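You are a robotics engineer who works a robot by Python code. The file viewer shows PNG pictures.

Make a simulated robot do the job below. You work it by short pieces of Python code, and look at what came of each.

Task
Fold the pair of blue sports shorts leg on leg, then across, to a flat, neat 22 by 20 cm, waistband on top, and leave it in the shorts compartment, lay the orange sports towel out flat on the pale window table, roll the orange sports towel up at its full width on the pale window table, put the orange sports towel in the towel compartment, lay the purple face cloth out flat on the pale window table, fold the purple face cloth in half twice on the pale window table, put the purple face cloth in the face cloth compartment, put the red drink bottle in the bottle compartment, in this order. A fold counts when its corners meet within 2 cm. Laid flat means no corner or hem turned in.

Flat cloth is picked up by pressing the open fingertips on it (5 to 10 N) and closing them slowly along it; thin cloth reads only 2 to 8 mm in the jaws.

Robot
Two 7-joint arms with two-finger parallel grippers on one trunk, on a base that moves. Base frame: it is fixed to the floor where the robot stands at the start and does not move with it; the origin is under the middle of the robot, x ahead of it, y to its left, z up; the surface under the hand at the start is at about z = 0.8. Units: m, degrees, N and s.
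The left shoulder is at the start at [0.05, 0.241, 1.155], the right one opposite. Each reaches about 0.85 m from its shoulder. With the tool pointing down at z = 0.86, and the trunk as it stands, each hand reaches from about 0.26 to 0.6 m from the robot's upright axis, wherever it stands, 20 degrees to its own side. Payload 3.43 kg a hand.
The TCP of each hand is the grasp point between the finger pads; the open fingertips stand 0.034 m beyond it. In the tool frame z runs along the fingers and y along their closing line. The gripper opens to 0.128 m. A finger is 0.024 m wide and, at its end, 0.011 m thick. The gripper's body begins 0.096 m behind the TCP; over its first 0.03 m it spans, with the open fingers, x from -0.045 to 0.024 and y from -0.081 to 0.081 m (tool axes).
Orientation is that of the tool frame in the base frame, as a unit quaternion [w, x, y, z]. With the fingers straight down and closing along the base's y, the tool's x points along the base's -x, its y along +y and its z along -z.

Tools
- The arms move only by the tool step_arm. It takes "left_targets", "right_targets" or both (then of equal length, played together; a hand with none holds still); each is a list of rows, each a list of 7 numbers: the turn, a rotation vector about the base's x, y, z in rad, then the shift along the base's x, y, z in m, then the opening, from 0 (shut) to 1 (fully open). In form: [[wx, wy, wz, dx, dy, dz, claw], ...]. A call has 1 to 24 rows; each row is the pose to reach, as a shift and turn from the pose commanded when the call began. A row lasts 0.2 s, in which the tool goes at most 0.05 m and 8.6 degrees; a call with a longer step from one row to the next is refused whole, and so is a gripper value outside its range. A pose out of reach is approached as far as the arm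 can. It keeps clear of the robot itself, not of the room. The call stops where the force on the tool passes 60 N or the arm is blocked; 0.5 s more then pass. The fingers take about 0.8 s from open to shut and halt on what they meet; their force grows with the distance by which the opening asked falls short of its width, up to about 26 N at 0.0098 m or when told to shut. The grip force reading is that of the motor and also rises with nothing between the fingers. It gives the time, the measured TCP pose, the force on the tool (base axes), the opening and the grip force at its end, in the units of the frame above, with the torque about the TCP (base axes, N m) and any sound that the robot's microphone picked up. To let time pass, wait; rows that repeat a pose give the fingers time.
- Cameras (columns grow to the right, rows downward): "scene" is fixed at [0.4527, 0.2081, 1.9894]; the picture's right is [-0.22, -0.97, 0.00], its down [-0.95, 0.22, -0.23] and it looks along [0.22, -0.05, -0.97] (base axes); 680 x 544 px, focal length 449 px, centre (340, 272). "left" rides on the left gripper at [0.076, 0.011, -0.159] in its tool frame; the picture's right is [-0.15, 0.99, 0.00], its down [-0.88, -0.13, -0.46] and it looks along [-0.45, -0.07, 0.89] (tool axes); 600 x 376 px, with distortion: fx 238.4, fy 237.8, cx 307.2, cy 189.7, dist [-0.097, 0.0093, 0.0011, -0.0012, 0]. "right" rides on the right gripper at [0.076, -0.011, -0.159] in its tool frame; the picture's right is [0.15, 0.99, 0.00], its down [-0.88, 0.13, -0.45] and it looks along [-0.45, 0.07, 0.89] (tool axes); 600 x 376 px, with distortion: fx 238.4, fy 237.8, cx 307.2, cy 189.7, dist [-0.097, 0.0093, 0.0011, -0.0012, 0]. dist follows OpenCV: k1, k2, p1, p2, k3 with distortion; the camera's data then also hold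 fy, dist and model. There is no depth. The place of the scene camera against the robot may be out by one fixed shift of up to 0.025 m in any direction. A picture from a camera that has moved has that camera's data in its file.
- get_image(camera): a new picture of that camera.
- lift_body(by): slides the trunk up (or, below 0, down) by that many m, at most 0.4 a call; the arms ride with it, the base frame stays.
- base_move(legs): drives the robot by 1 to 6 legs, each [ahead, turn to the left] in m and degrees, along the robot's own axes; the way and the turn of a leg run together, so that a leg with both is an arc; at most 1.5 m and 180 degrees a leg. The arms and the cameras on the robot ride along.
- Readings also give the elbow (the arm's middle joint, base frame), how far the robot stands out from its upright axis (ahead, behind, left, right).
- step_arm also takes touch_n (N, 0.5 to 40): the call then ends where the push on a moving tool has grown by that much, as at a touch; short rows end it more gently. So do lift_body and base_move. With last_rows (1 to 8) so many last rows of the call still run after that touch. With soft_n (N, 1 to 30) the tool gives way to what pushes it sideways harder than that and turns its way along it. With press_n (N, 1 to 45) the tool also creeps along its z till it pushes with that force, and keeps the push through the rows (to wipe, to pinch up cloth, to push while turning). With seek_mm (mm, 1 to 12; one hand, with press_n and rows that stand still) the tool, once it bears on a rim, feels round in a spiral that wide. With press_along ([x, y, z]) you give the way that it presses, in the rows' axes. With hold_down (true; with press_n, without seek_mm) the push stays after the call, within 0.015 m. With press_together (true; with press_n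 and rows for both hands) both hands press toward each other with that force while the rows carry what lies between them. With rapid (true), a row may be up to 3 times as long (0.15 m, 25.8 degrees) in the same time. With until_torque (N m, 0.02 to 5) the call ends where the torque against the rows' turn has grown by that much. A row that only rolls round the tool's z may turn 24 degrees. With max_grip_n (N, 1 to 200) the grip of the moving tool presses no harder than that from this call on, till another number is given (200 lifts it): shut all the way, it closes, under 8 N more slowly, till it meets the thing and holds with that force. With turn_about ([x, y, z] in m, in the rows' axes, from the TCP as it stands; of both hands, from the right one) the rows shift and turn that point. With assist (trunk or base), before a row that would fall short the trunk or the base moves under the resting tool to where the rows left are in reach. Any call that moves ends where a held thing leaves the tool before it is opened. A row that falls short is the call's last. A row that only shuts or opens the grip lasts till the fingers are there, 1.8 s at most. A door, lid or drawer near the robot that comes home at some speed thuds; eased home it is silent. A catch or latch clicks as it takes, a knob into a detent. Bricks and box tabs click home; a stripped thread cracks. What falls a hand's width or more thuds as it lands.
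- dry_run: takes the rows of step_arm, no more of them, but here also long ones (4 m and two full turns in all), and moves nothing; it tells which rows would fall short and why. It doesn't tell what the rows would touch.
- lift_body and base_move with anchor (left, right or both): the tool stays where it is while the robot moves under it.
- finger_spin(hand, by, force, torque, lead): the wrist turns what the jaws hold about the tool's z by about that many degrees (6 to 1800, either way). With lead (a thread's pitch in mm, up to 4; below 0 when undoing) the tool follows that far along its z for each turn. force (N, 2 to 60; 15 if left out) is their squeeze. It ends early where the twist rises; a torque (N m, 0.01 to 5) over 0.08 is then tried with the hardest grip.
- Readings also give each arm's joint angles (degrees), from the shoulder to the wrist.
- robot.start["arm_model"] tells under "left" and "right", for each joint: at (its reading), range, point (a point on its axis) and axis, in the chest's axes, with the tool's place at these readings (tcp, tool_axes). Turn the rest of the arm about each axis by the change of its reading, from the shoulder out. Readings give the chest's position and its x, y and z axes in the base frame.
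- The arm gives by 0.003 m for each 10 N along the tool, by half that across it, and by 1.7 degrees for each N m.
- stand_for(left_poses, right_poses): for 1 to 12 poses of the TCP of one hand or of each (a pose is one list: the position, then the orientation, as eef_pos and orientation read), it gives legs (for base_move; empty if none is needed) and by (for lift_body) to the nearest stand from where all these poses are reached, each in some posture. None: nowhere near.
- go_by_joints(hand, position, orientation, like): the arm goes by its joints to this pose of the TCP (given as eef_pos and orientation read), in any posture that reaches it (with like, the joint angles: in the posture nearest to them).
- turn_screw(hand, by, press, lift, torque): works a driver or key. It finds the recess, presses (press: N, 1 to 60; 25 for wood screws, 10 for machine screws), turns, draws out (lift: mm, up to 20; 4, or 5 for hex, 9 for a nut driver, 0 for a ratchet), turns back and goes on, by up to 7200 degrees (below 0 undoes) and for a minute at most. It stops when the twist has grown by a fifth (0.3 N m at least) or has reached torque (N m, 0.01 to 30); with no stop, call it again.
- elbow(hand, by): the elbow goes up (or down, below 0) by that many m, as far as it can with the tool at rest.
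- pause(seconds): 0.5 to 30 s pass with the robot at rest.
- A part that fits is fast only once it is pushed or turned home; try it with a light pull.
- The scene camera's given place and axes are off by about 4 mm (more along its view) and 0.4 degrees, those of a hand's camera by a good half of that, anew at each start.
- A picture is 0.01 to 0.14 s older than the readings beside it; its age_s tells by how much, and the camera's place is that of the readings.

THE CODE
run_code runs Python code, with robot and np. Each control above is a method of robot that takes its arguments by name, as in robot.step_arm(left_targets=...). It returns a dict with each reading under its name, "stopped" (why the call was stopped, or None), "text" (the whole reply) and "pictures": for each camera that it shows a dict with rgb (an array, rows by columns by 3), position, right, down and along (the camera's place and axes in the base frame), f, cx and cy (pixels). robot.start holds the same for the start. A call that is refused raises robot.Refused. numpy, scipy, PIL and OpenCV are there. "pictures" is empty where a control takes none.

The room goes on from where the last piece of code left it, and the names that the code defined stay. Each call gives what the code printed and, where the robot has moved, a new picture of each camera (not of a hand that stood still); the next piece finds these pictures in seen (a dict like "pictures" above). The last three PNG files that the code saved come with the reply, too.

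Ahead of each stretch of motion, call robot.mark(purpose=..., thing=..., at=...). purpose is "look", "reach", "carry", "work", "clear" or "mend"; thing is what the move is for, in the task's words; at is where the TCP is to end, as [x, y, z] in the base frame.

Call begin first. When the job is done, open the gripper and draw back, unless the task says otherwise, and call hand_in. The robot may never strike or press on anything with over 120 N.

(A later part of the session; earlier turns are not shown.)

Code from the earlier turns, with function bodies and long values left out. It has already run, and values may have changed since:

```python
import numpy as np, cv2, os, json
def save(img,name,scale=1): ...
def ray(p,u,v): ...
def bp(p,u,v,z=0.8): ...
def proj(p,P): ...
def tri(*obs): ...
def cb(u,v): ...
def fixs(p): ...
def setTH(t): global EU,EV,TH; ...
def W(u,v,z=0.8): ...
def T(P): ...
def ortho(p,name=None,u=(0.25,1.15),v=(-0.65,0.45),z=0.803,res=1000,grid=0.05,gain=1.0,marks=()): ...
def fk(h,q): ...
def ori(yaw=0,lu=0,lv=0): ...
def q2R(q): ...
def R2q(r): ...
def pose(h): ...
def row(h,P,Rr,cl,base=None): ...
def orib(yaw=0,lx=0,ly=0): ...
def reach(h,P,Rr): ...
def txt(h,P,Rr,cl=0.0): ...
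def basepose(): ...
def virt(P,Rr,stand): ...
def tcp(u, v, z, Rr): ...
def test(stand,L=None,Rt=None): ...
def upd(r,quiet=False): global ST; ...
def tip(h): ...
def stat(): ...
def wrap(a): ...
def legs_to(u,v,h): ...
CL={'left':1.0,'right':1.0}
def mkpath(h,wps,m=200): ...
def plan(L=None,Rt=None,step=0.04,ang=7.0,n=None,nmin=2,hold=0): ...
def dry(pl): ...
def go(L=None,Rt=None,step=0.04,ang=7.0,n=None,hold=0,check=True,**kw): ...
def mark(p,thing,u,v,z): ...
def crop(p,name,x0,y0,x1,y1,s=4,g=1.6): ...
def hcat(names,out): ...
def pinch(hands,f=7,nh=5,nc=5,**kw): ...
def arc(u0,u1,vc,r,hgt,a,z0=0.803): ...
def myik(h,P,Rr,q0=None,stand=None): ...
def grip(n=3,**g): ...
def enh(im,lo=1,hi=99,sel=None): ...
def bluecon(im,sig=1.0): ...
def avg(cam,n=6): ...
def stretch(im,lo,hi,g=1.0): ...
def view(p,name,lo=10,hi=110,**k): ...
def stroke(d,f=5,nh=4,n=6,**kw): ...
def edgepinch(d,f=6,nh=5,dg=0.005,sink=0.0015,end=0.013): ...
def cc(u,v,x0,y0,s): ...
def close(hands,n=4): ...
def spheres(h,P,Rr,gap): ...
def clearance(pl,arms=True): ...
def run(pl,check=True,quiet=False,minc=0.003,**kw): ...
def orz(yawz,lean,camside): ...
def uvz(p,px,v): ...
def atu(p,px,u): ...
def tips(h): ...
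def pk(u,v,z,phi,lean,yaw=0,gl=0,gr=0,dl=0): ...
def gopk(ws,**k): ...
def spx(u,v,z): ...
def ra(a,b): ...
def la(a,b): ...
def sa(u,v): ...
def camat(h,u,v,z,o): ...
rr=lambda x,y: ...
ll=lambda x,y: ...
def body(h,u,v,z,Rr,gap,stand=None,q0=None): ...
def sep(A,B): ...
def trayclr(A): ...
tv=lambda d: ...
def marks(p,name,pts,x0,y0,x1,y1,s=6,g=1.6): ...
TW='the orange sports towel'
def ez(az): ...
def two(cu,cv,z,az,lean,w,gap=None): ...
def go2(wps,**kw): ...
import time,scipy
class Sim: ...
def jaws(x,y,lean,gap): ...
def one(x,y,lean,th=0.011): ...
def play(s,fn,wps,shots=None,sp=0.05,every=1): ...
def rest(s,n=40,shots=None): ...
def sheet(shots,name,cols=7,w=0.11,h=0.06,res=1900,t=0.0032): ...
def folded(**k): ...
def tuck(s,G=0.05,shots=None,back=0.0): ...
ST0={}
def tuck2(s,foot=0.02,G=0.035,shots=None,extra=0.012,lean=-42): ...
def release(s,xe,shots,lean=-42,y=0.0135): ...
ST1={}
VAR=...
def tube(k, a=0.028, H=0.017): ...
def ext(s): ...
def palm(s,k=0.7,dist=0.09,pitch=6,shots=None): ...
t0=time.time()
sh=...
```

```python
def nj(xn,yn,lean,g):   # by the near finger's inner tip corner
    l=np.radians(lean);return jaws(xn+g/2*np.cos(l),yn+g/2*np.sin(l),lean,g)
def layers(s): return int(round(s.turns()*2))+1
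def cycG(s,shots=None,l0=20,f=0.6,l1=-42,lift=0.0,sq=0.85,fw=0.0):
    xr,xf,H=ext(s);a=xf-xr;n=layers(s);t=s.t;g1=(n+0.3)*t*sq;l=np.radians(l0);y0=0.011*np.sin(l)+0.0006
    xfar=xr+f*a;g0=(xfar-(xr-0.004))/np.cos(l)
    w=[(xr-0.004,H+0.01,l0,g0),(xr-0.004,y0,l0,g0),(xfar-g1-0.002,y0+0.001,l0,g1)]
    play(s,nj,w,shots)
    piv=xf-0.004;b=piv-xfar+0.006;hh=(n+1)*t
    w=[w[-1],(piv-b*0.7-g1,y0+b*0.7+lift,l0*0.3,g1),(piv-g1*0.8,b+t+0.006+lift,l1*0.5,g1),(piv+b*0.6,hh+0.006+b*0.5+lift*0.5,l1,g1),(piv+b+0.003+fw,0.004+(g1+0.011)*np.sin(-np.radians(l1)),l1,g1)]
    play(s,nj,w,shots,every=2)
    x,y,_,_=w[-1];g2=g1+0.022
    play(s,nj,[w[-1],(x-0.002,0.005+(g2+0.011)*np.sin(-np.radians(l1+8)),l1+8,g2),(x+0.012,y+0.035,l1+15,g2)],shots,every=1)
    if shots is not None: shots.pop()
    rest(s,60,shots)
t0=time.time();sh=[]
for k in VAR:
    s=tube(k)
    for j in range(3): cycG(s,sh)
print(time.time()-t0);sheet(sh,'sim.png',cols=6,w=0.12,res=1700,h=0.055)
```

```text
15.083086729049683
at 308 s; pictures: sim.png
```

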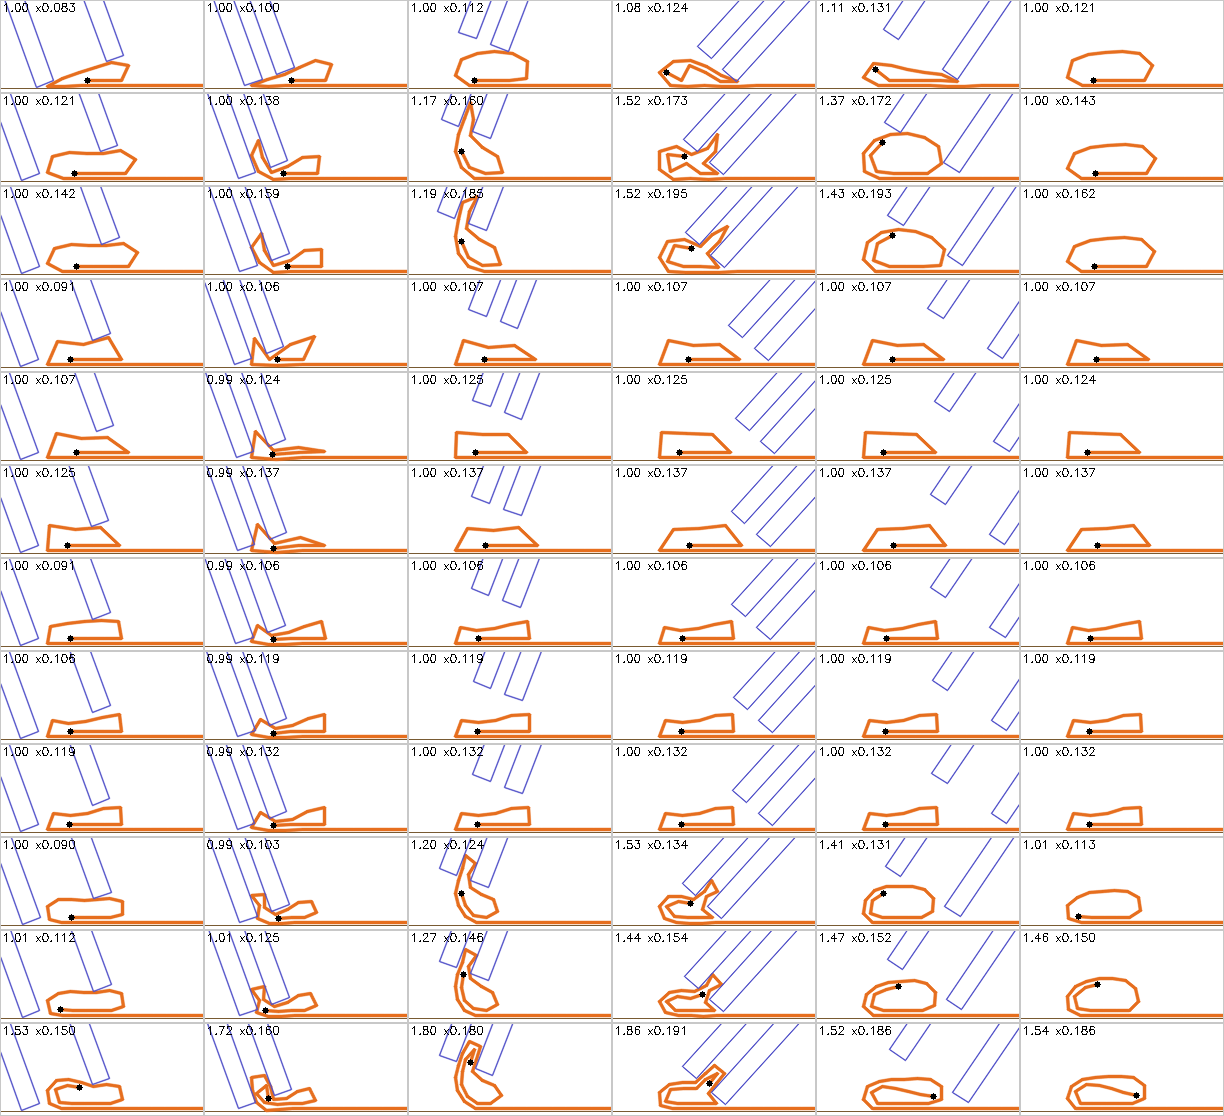

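```python
def ff(s,f):
    P=s.x[s.si]*(1-s.sw[:,None])+s.x[s.si+1]*s.sw[:,None];o,a,th=f;ez_=np.array([np.sin(a),np.cos(a)]);ey=np.array([np.cos(a),-np.sin(a)]);rr=0.002
    q=np.c_[(P-o)@ey,(P-o)@ez_];dd=q-np.c_[np.clip(q[:,0],-th/2+rr,th/2-rr),np.clip(q[:,1],rr,0.13)];D=np.sqrt((dd*dd).sum(1));p=np.maximum(rr+s.t/2-D,0)
    return ((s.kc*p*p/(p+0.0004))[:,None]*dd/(D[:,None]+1e-9)).sum(0)   # on the cloth, finger axes
def fj(xf,yf,lean,g):   # by the far finger's inner tip corner
    l=np.radians(lean);return jaws(xf-g/2*np.cos(l),yf-g/2*np.sin(l),lean,g)
def cycH(s,shots=None,d=0.028,l1=-42,lift=0.004,fw=0.004,hp=1.0,l0=None,ro=0.022):
    xr,xf,H=ext(s);a=xf-xr;n=layers(s);t=s.t;yf=n*t*hp;xq=xr+d
    g0=np.hypot(d+0.004,yf);l0=np.degrees(np.arcsin((yf-0.001)/(g0+0.011))) if l0 is None else l0
    play(s,fj,[(xq,H+0.012,l0,g0),(xq,yf,l0,g0)],shots)
    g=g0
    while g>0.005:
        g-=0.0004;s.step(fj(xq,yf,l0,g))
        if ff(s,s.F[0])[0]>2.5: break
    if shots is not None: shots.append((s.x.copy(),s.F,s.turns()))
    piv=xf-0.004;b=max(piv-xq,0.008)+0.004;hh=(n+1)*t;ye=0.0045+0.011*np.sin(-np.radians(l1))
    w=[(xq,yf,l0,g),(piv-b*0.6,yf+b*0.6+lift,l0*0.3,g),(piv+g*0.4,b+t+0.008+lift,l1*0.5,g),(piv+b*0.6+g*0.6,ye+b*0.5+lift*0.5+0.003,l1,g),(piv+b+g*0.7+fw,ye,l1,g)]
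    play(s,fj,w,shots,every=2)
    x,y,_,_=w[-1];g2=g+ro
    play(s,fj,[w[-1],(x+0.014,ye-0.001,l1+10,g2),(x+0.03,y+0.04,l1+15,g2)],shots,every=1)
    if shots is not None: shots.pop()
    rest(s,60,shots);return g
VAR=[dict(N=31,c=0.012,cp=0.015,ky=25),dict(N=46,c=0.012,cp=0.015,ky=25),dict(N=46,c=0.014,cp=0.014,ky=25,mc=0.45)]
t0=time.time();sh=[]
for k in VAR:
    s=tube(k,a=0.032)
    for j in range(4): print(round(cycH(s,sh),4),end=' ')
print(time.time()-t0);sheet(sh,'sim.png',cols=6,w=0.12,res=1700,h=0.055)
```

```text
0.0046 0.0046 0.0046 0.0046 0.0046 0.0101 0.0109 0.0146 0.0046 0.0062 0.0109 0.0097 15.73289704322815
at 308 s; pictures: sim.png
```

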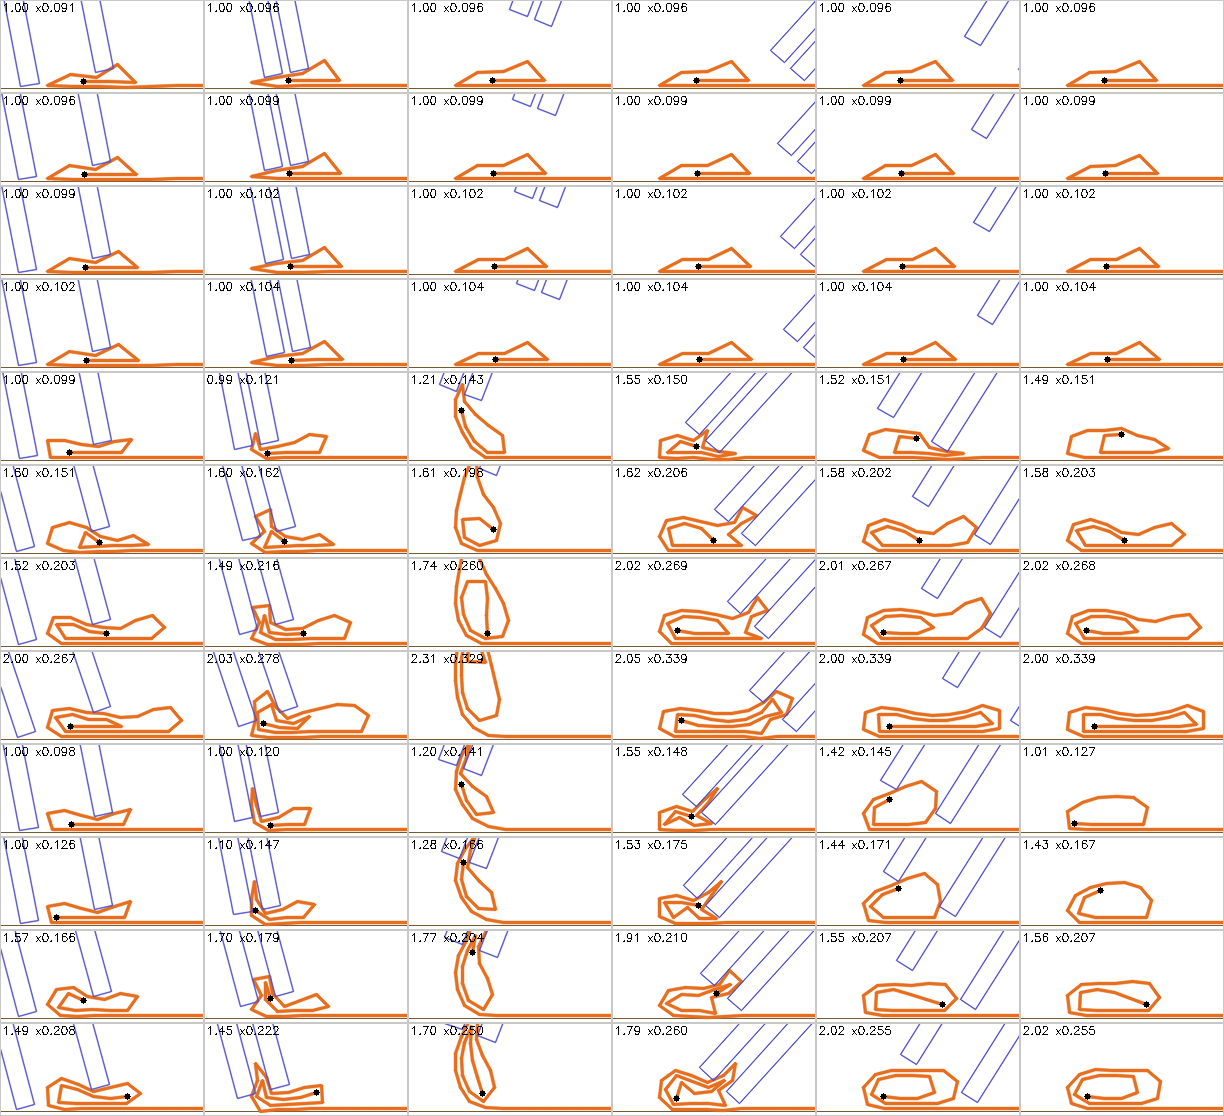

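```python
def cycC(s,shots=None,l0=15,l1=-42,rise=0.3,lm=5,fw=0.0,ro=0.025,sq=None,adv=0.5,rel=(0.014,10,0.03)):
    xr,xf,H=ext(s);a=xf-xr;n=layers(s);t=s.t;l=np.radians(l0)
    g0=(a+0.008)/np.cos(l);yn=0.011*np.sin(l)+0.001;xc=(xr+xf)/2;yc=max(yn+g0/2*np.sin(l),0.0045-g0/2*np.sin(l))
    play(s,jaws,[(xc,H+0.02,l0,g0),(xc,yc,l0,g0)],shots)
    g=g0;x,y,ln=xc,yc,l0
    while g>0.005:
        g-=0.0005;f=min(1,(g0-g)/(g0-n*t));x=xc+adv*(g0-g)/2;y=yc+rise*max(0,a-g)-(g0-g)/2*np.sin(l)*0.8;ln=l0+(lm-l0)*f;s.step(jaws(x,y,ln,g))
        if (ff(s,s.F[0])[0]>1.5 and ff(s,s.F[1])[0]<-1.5) or (sq and g<sq*a): break
    if shots is not None: shots.append((s.x.copy(),s.F,s.turns()))
    ye=0.0045+(0.011+g/2)*np.sin(-np.radians(l1));xe=x+y+g*0.45+fw
    w=[(x,y,ln,g),((x+xe)/2,(y+ye)/2+0.003,(ln+l1)/2,g),(xe,ye,l1,g)]
    play(s,jaws,w,shots,every=2)
    xq,yq=xe+g/2*np.cos(np.radians(l1)),ye+g/2*np.sin(np.radians(l1));g2=g+ro
    play(s,fj,[(xq,yq,l1,g),(xq+rel[0],yq-0.001,l1+rel[1],g2),(xq+rel[0]+0.012,yq+0.004,l1+rel[1]+5,g2+0.005),(xq+rel[2]+0.01,yq+0.045,l1+rel[1]+5,g2+0.005)],shots,every=1)
    if shots is not None: shots.pop()
    rest(s,60,shots);return g
t0=time.time();sh=[]
for k in VAR:
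    s=tube(k,a=0.032)
    for j in range(4): print(round(cycC(s,sh),4),end=' ')
print(time.time()-t0);sheet(sh,'sim.png',cols=6,w=0.12,res=1700,h=0.06)
```

```text
0.0046 0.0046 0.0046 0.0046 0.0049 0.0049 0.0046 0.0047 0.0078 0.0107 0.0047 0.0046 10.77040410041809
at 308 s; pictures: sim.png
```

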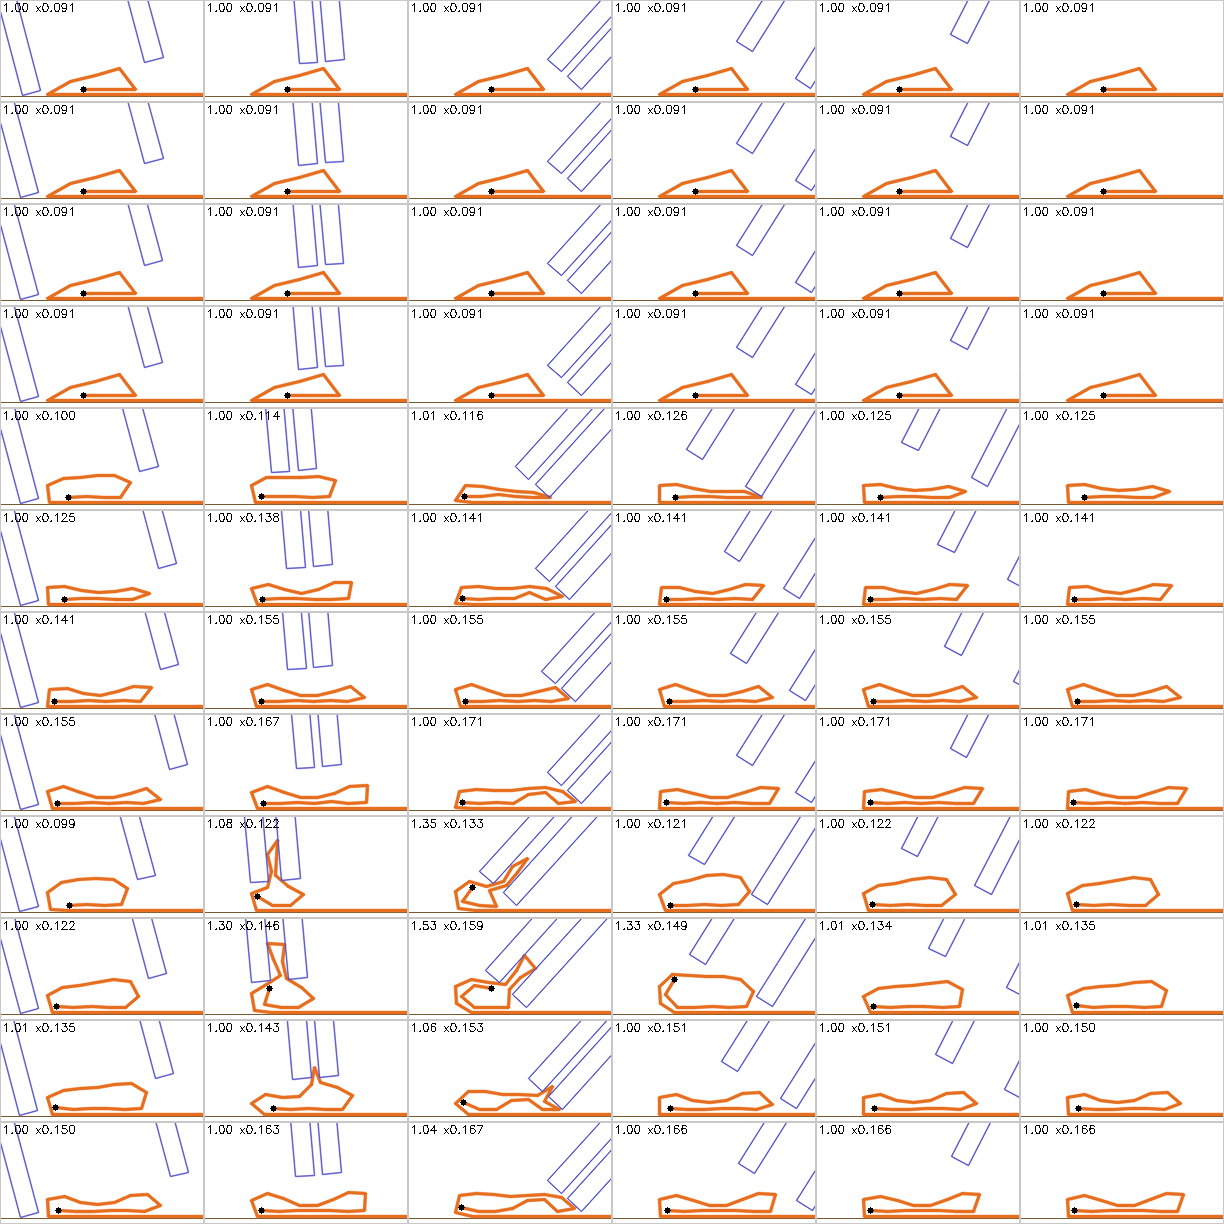

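```python
t0=time.time();sh=[]
for k in VAR:
    s=tube(k,a=0.032)
    for j in range(4): print(round(cycC(s,sh,l0=3,lm=-5,rise=0.06,adv=0.9,fw=0.006),4),end=' ')
print(time.time()-t0);sheet(sh,'sim.png',cols=6,w=0.12,res=1700,h=0.06)
import os;print(os.cpu_count())
```

```text
0.031 0.0316 0.0315 0.0314 0.0134 0.0137 0.0138 0.0138 0.0123 0.0164 0.0318 0.022 13.441197633743286
2
at 308 s; pictures: sim.png
```

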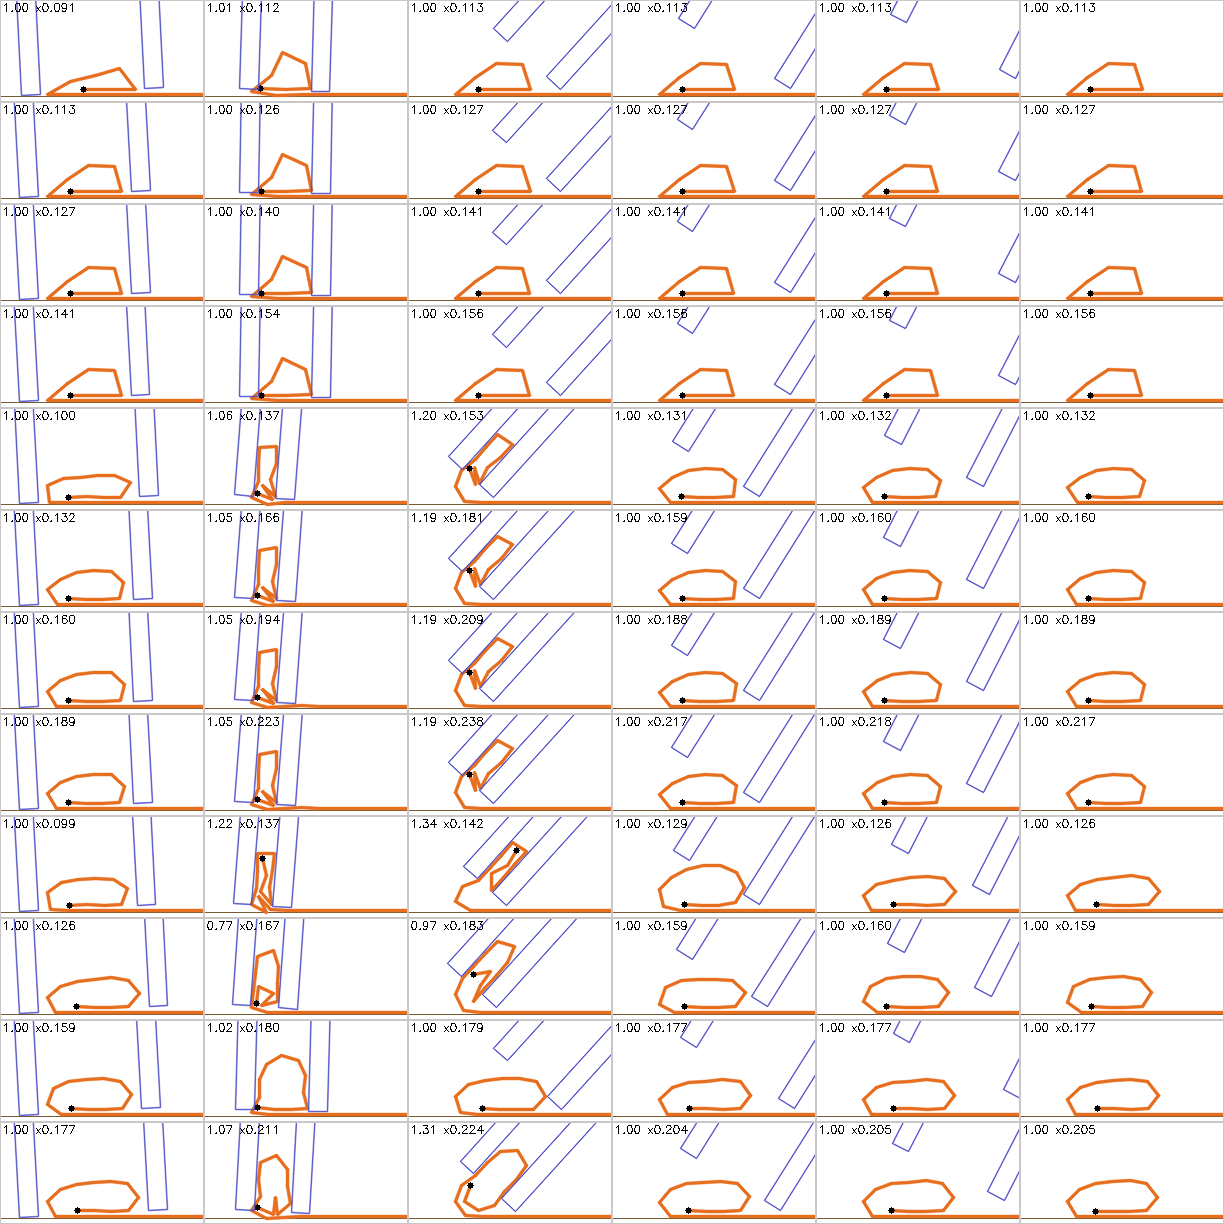

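```python
def tuck3(s,foot=0.022,G=0.035,shots=None,lean=-42,over=0.0):
    xf=s.x[0,0]-foot;g=0.0054
    play(s,jaws,[(xf-G/2,0.025,0,G),(xf-G/2,0.0056,0,G),(xf-g/2,0.0056,0,g)],shots,every=2)
    s1=foot+G;xe=s1+2*foot+0.002+over
    play(s,jaws,[(xf-g/2,0.0056,0,g),(xf-0.035,foot+0.024,lean*0.5,g),(s1+foot-0.004,foot+0.018,lean,g)],shots,sp=0.08,every=2)
    play(s,jaws,[(s1+foot-0.004,foot+0.018,lean,g),(s1+foot+0.008,foot+0.006,lean,g),(xe-0.005,0.012+foot*0.3,lean,g),(xe,0.0135,lean,g)],shots,every=1)
    return xe
VAR=[dict(N=31,c=0.013,cp=0.011,ky=25),dict(N=46,c=0.012,cp=0.015,ky=25),dict(N=61,c=0.014,cp=0.012,ky=25,mc=0.45),dict(N=61,c=0.015)]
t0=time.time();sh=[]
for vi,k in enumerate(VAR):
  for foot,over in((0.022,0.003),(0.03,0.003)):
    s=folded(**k);xe=tuck3(s,foot,0.035,sh,over=over);release(s,xe,sh)
print(time.time()-t0);sheet(sh,'sim.png',cols=8,w=0.11,res=1550,h=0.075)
```

```text
18.12753963470459
at 308 s; pictures: sim.png
```

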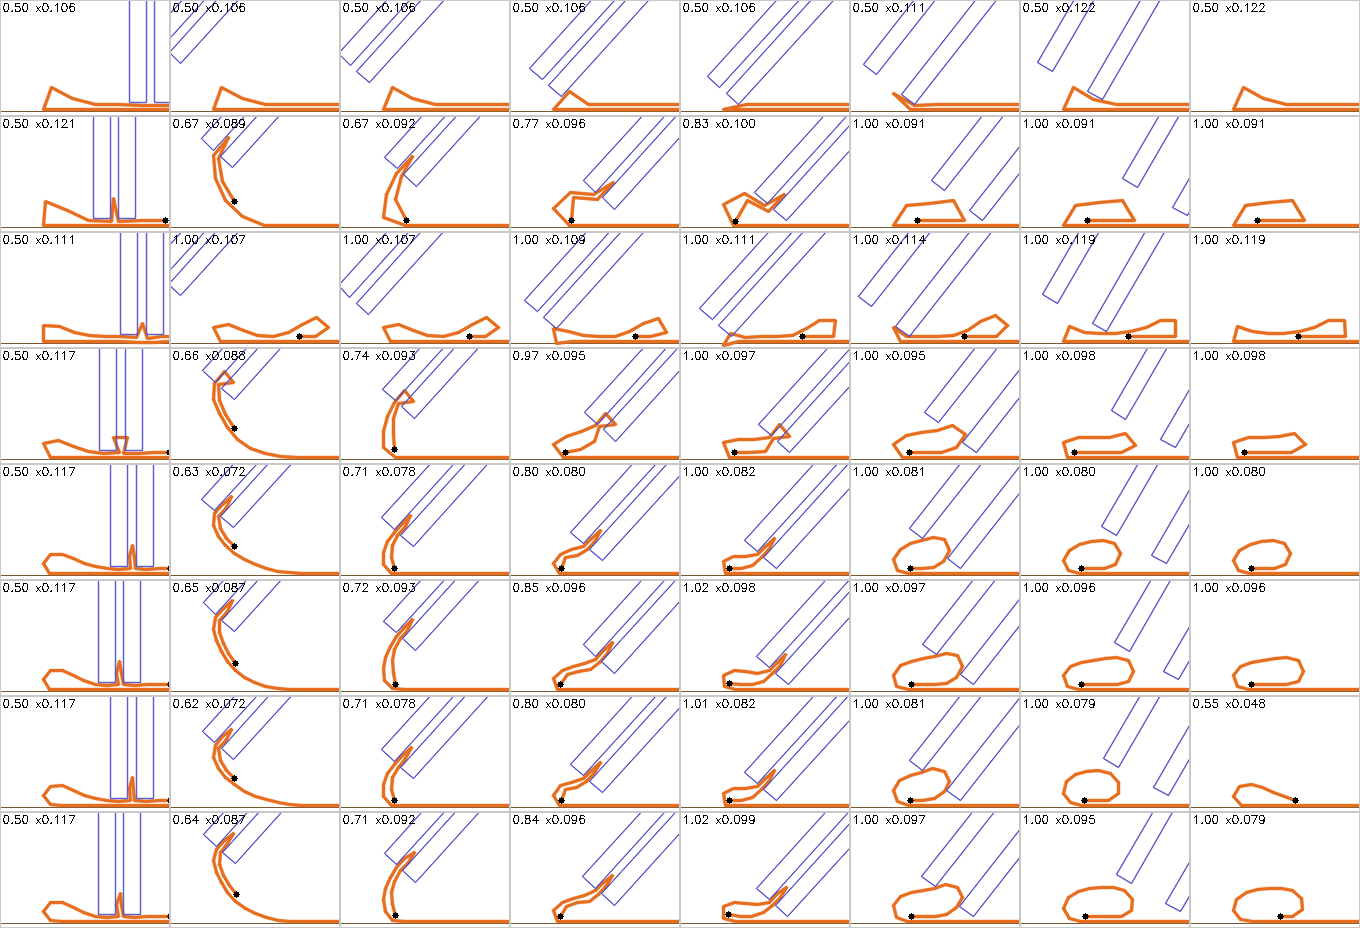

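```python
uc=0.515;WD=0.19
mark('work',TW,uc,-0.44,0.875)
r=go2([(uc,-0.398,0.835,90,0,0.186,None),(uc,-0.403,0.812,90,0,WD,None)],step=0.02)
r=pinch(['left','right'],f=6,nh=4,nc=4)
r=go2([(uc,-0.41,0.83,90,-10,WD+0.001),(uc,-0.432,0.85,90,-28,WD+0.002),(uc,-0.447,0.85,90,-42,WD+0.002)],step=0.02)
ps=avg('scene',4);pr2=avg('right',4);pl2=avg('left',6)
view(ps,'sc_t.png',0,255,u=(0.30,0.72),v=(-0.6,0.0),z=0.805,res=1600,grid=0.05)
crop(pl2,'l.png',180,60,400,240,4,1.8)
crop(pr2,'r.png',180,0,400,240,4,1.5)
```

```text
t=309.5 base [ 0.5065 -0.8399] 90.0 chestz 1.1542
   left tip [ 0.4201 -0.4037  0.8126] gap 0.0363 gf 0.0 F [-0.6  1.2 -0.3] q [  92   27 -106  101   89  -75  -16]
   right tip [ 0.61   -0.4032  0.8121] gap 0.0363 gf 0.0 F [-1.2 -0.7  1.6] q [ 102   25 -119  102  -83   65  -17]
t=312.8 base [ 0.5065 -0.8399] 90.0 chestz 1.1542
   left tip [ 0.4213 -0.403   0.8085] gap 0.0084 gf 19.7 F [1.3 0.9 6.5] q [  92   26 -106  100   88  -75  -16]
   right tip [ 0.6096 -0.4039  0.8075] gap 0.0045 gf 25.7 F [-1.3 -1.6  5.5] q [ 102   25 -119  102  -84   64  -17]
t=314.7 base [ 0.5065 -0.8399] 90.0 chestz 1.1554
   left tip [ 0.4185 -0.4476  0.8477] gap 0.0072 gf 16.7 F [ 0.5 -0.5  0.5] q [  83   12 -100   57  121 -107  -43]
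   right tip [ 0.6112 -0.4466  0.8474] gap 0.0042 gf 26.1 F [-1.5 -0.6  2. ] q [  89   12 -111   59  -50  102  -47]
at 315 s; pictures: scene, right, left, sc_t.png, l.png, r.png
```

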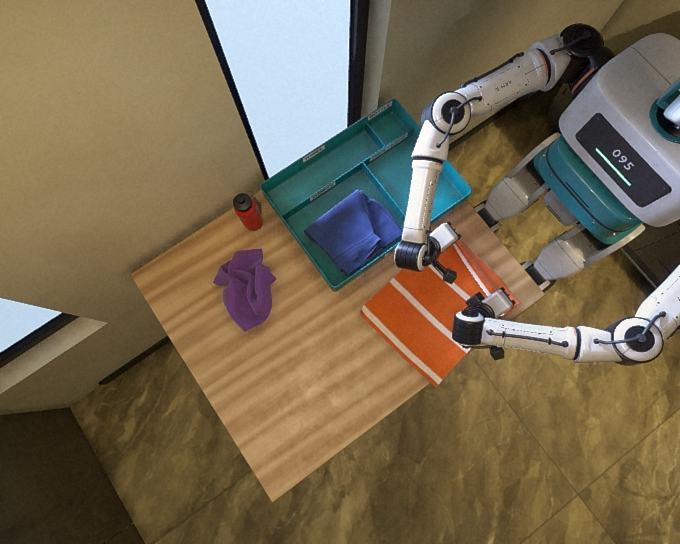

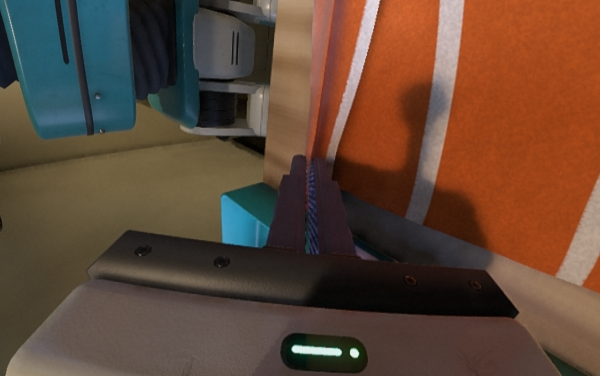

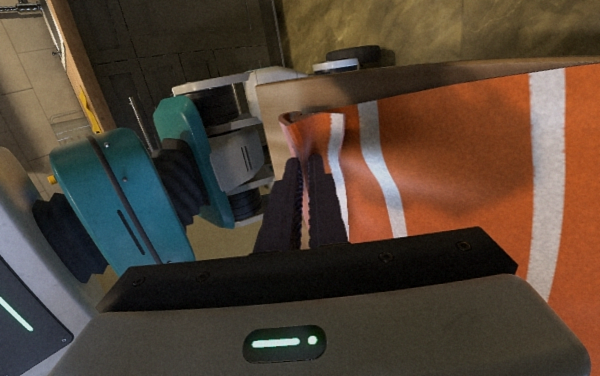

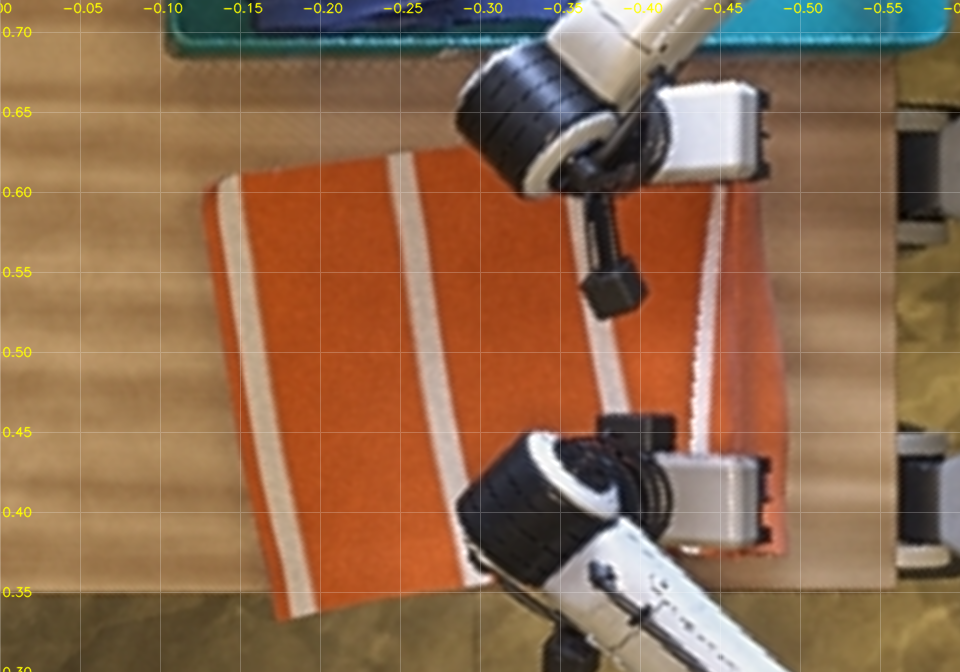

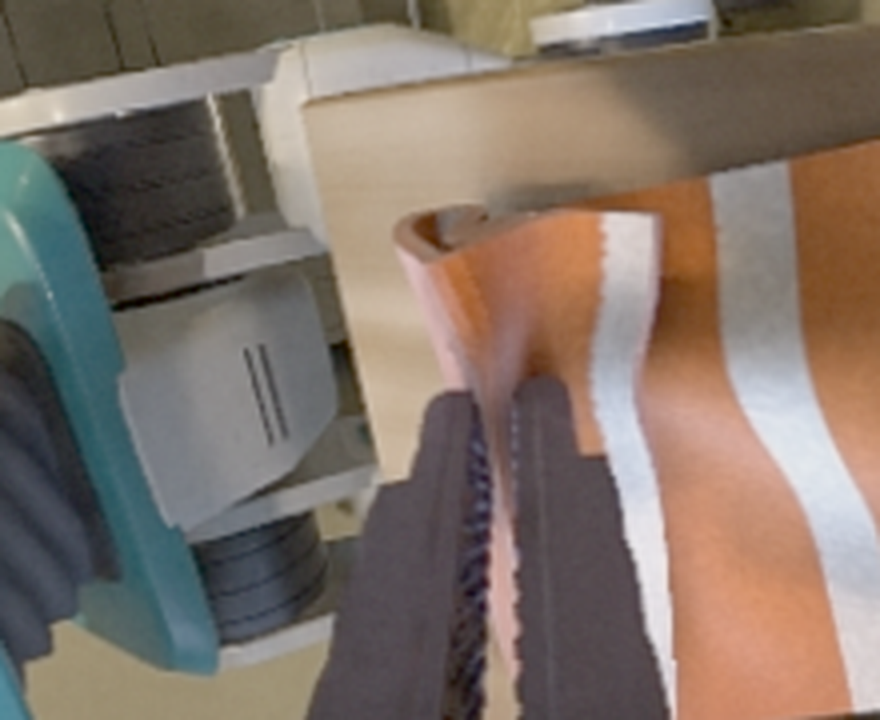

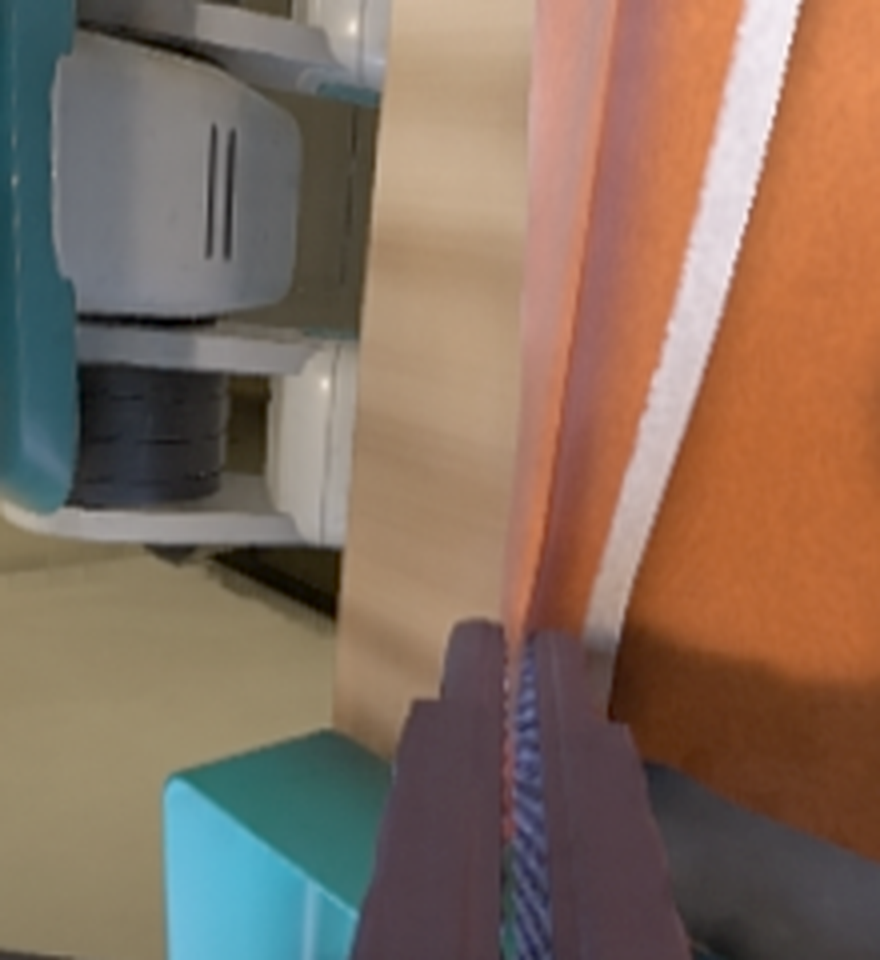

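```python
mark('mend',TW,0.423,-0.458,0.845)
R100=lambda ln:orz(100,ln,1)
r=go([(0.421,-0.458,0.828,orz(96,-18,1),None),(0.423,-0.46,0.8115,R100(0),None)],[(0.613,-0.452,0.83,orz(96,-18,1),None),(0.614,-0.454,0.8125,R100(0),None)],step=0.02)
D=-0.015*(ez(100)[0]*EU+ez(100)[1]*EV)
r=upd(robot.step_arm(left_targets=[[0,0,0,*map(float,D*k),float(g/0.128)] for k,g in((0.45,0.02),(1,0.038),(1,0.038))]),quiet=True);CL['left']=0.038/0.128
t_=tip('left')
r=go([(t_[0],t_[1],0.84,None,None)],None,step=0.02)
ps=avg('scene',4);pr2=avg('right',4);pl2=avg('left',6)
view(ps,'sc_t.png',0,255,u=(0.30,0.72),v=(-0.6,0.0),z=0.805,res=1600,grid=0.05)
crop(pl2,'l.png',180,60,400,260,4,1.8)
crop(pr2,'r.png',180,0,400,240,4,1.5)
```

```text
t=316.6 base [ 0.5065 -0.8399] 90.0 chestz 1.1541
   left tip [ 0.4229 -0.4601  0.8129] gap 0.0069 gf 16.1 F [-1.5 -0.1  4.8] q [  94   28 -108  113   86  -74    5]
   right tip [ 0.6139 -0.4535  0.815 ] gap 0.0042 gf 26.4 F [-1.  -0.1  5.8] q [ 104   28 -120  114  -88   64  -17]
t=318.2 base [ 0.5065 -0.8399] 90.0 chestz 1.1509
   left tip [ 0.4251 -0.4751  0.8404] gap 0.0378 gf 0.1 F [-1.5  0.4 -1.5] q [  98   29 -106  117   90  -76    8]
   right tip [ 0.614  -0.4533  0.815 ] gap 0.0042 gf 25.9 F [-1.3 -0.3  5.1] q [ 104   28 -119  114  -87   65  -18]
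at 318 s; pictures: scene, right, left, sc_t.png, l.png, r.png
```

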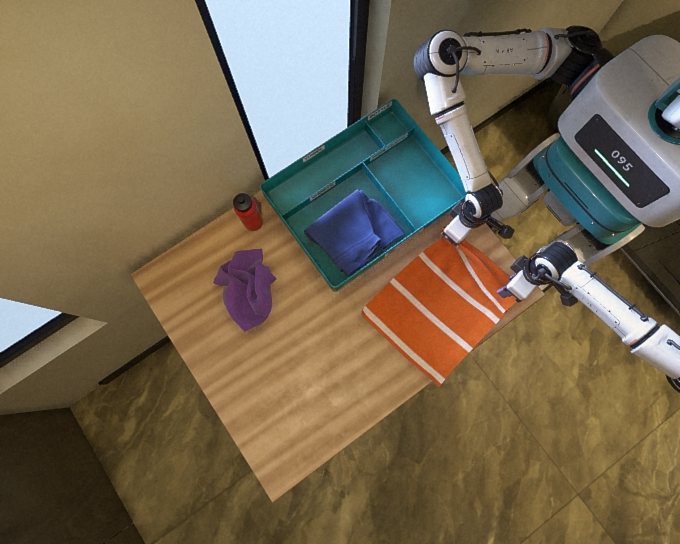

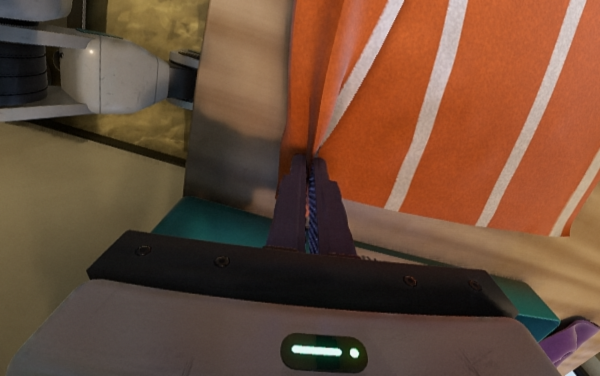

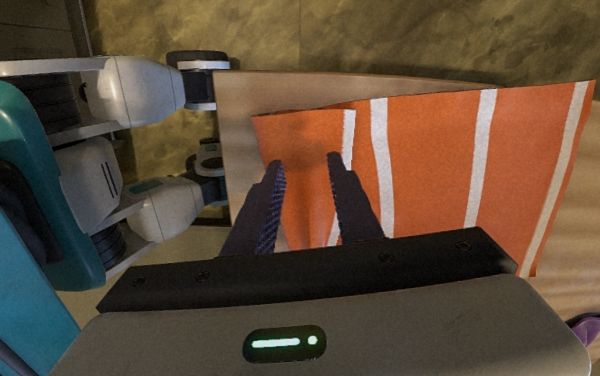

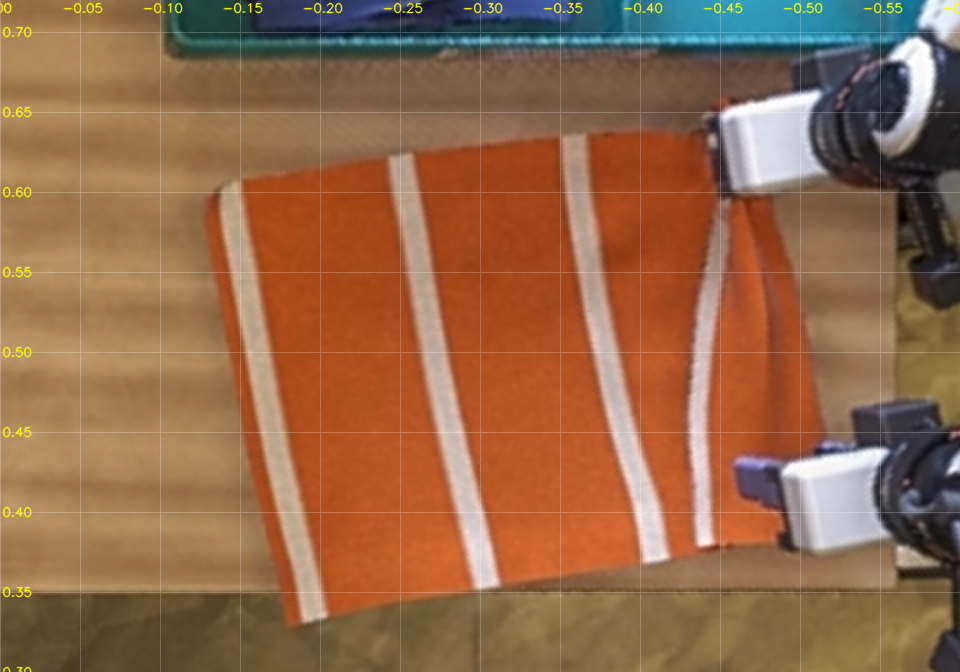

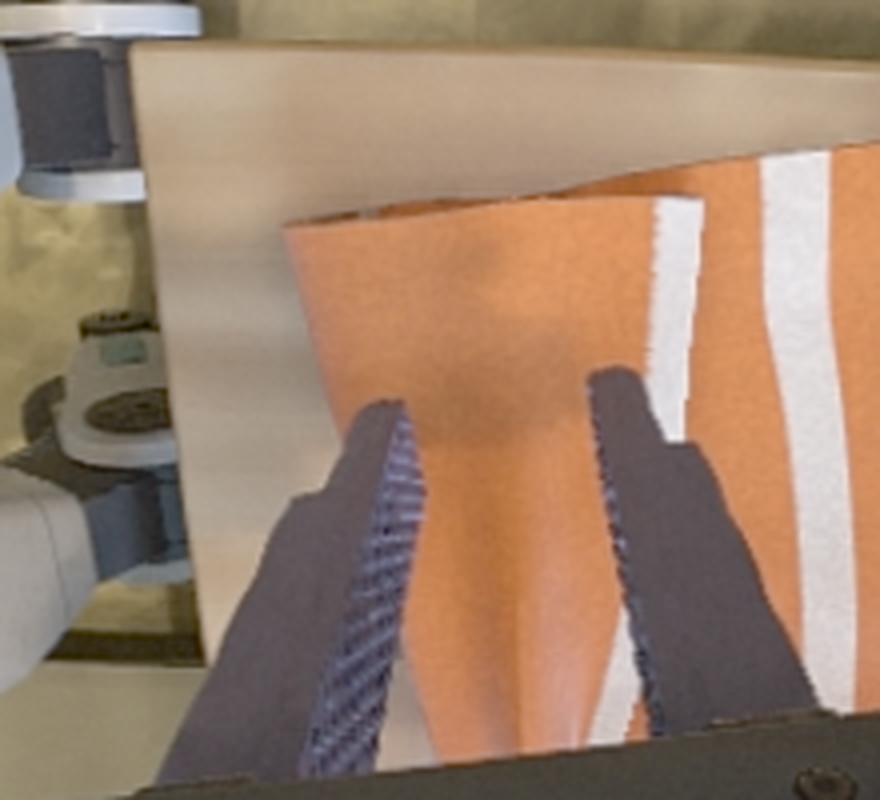

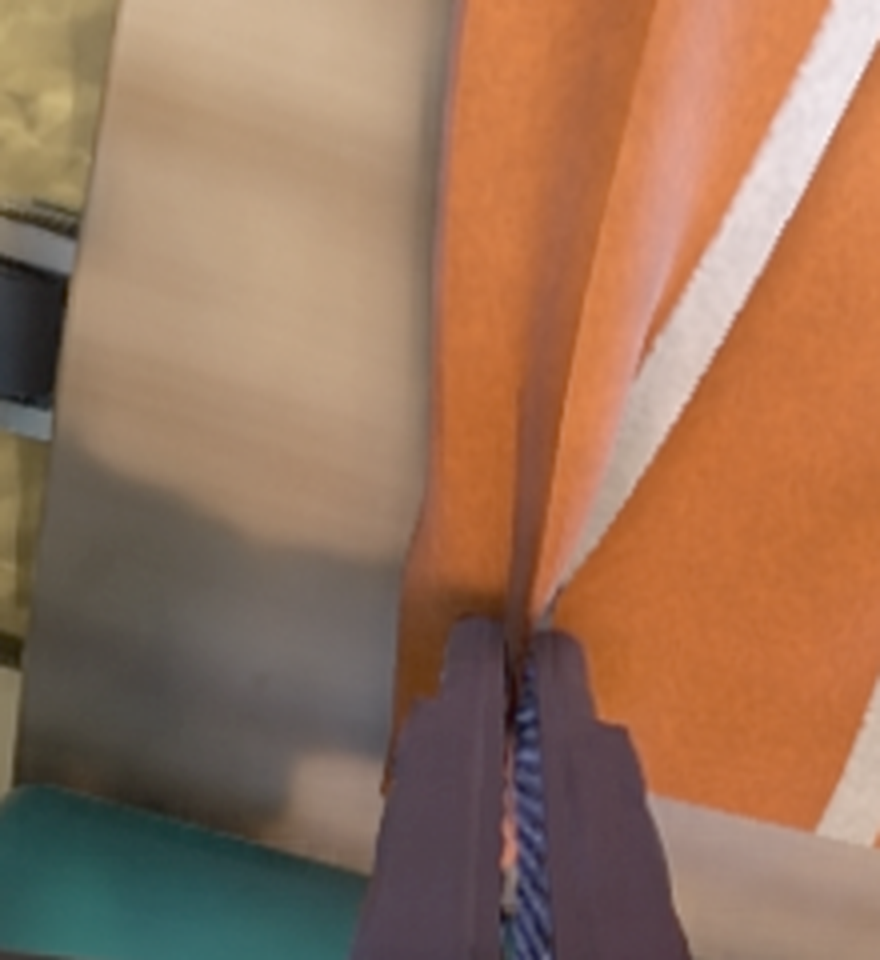

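```python
r=go([(0.4235,-0.473,0.8135,orz(98,0,1),None)],None,step=0.015)
r=edgepinch({'left':tuple(-ez(98))},f=4,nh=4,sink=0.0)
pl2=avg('left',6);crop(pl2,'l.png',180,60,400,260,4,1.8)
```

```text
t=319.1 base [ 0.5065 -0.8399] 90.0 chestz 1.1511
   left tip [ 0.4238 -0.4731  0.8129] gap 0.0378 gf 0.1 F [-1.1  0.  -0.2] q [  95   29 -108  116   87  -74    5]
   right tip [ 0.6141 -0.4533  0.8149] gap 0.0042 gf 26.2 F [-1.4 -0.4  5.1] q [ 104   28 -119  114  -87   65  -18]
t=322.1 base [ 0.5065 -0.8399] 90.0 chestz 1.1511
   left tip [ 0.4261 -0.4862  0.8081] gap 0.0087 gf 13.4 F [-0.9  3.4  3.5] q [  94   28 -109  118   85  -74    8]
   right tip [ 0.614  -0.4533  0.8149] gap 0.0042 gf 25.6 F [-1.3 -0.3  5.2] q [ 104   28 -119  114  -87   65  -18]
at 322 s; pictures: scene, left, l.png
```

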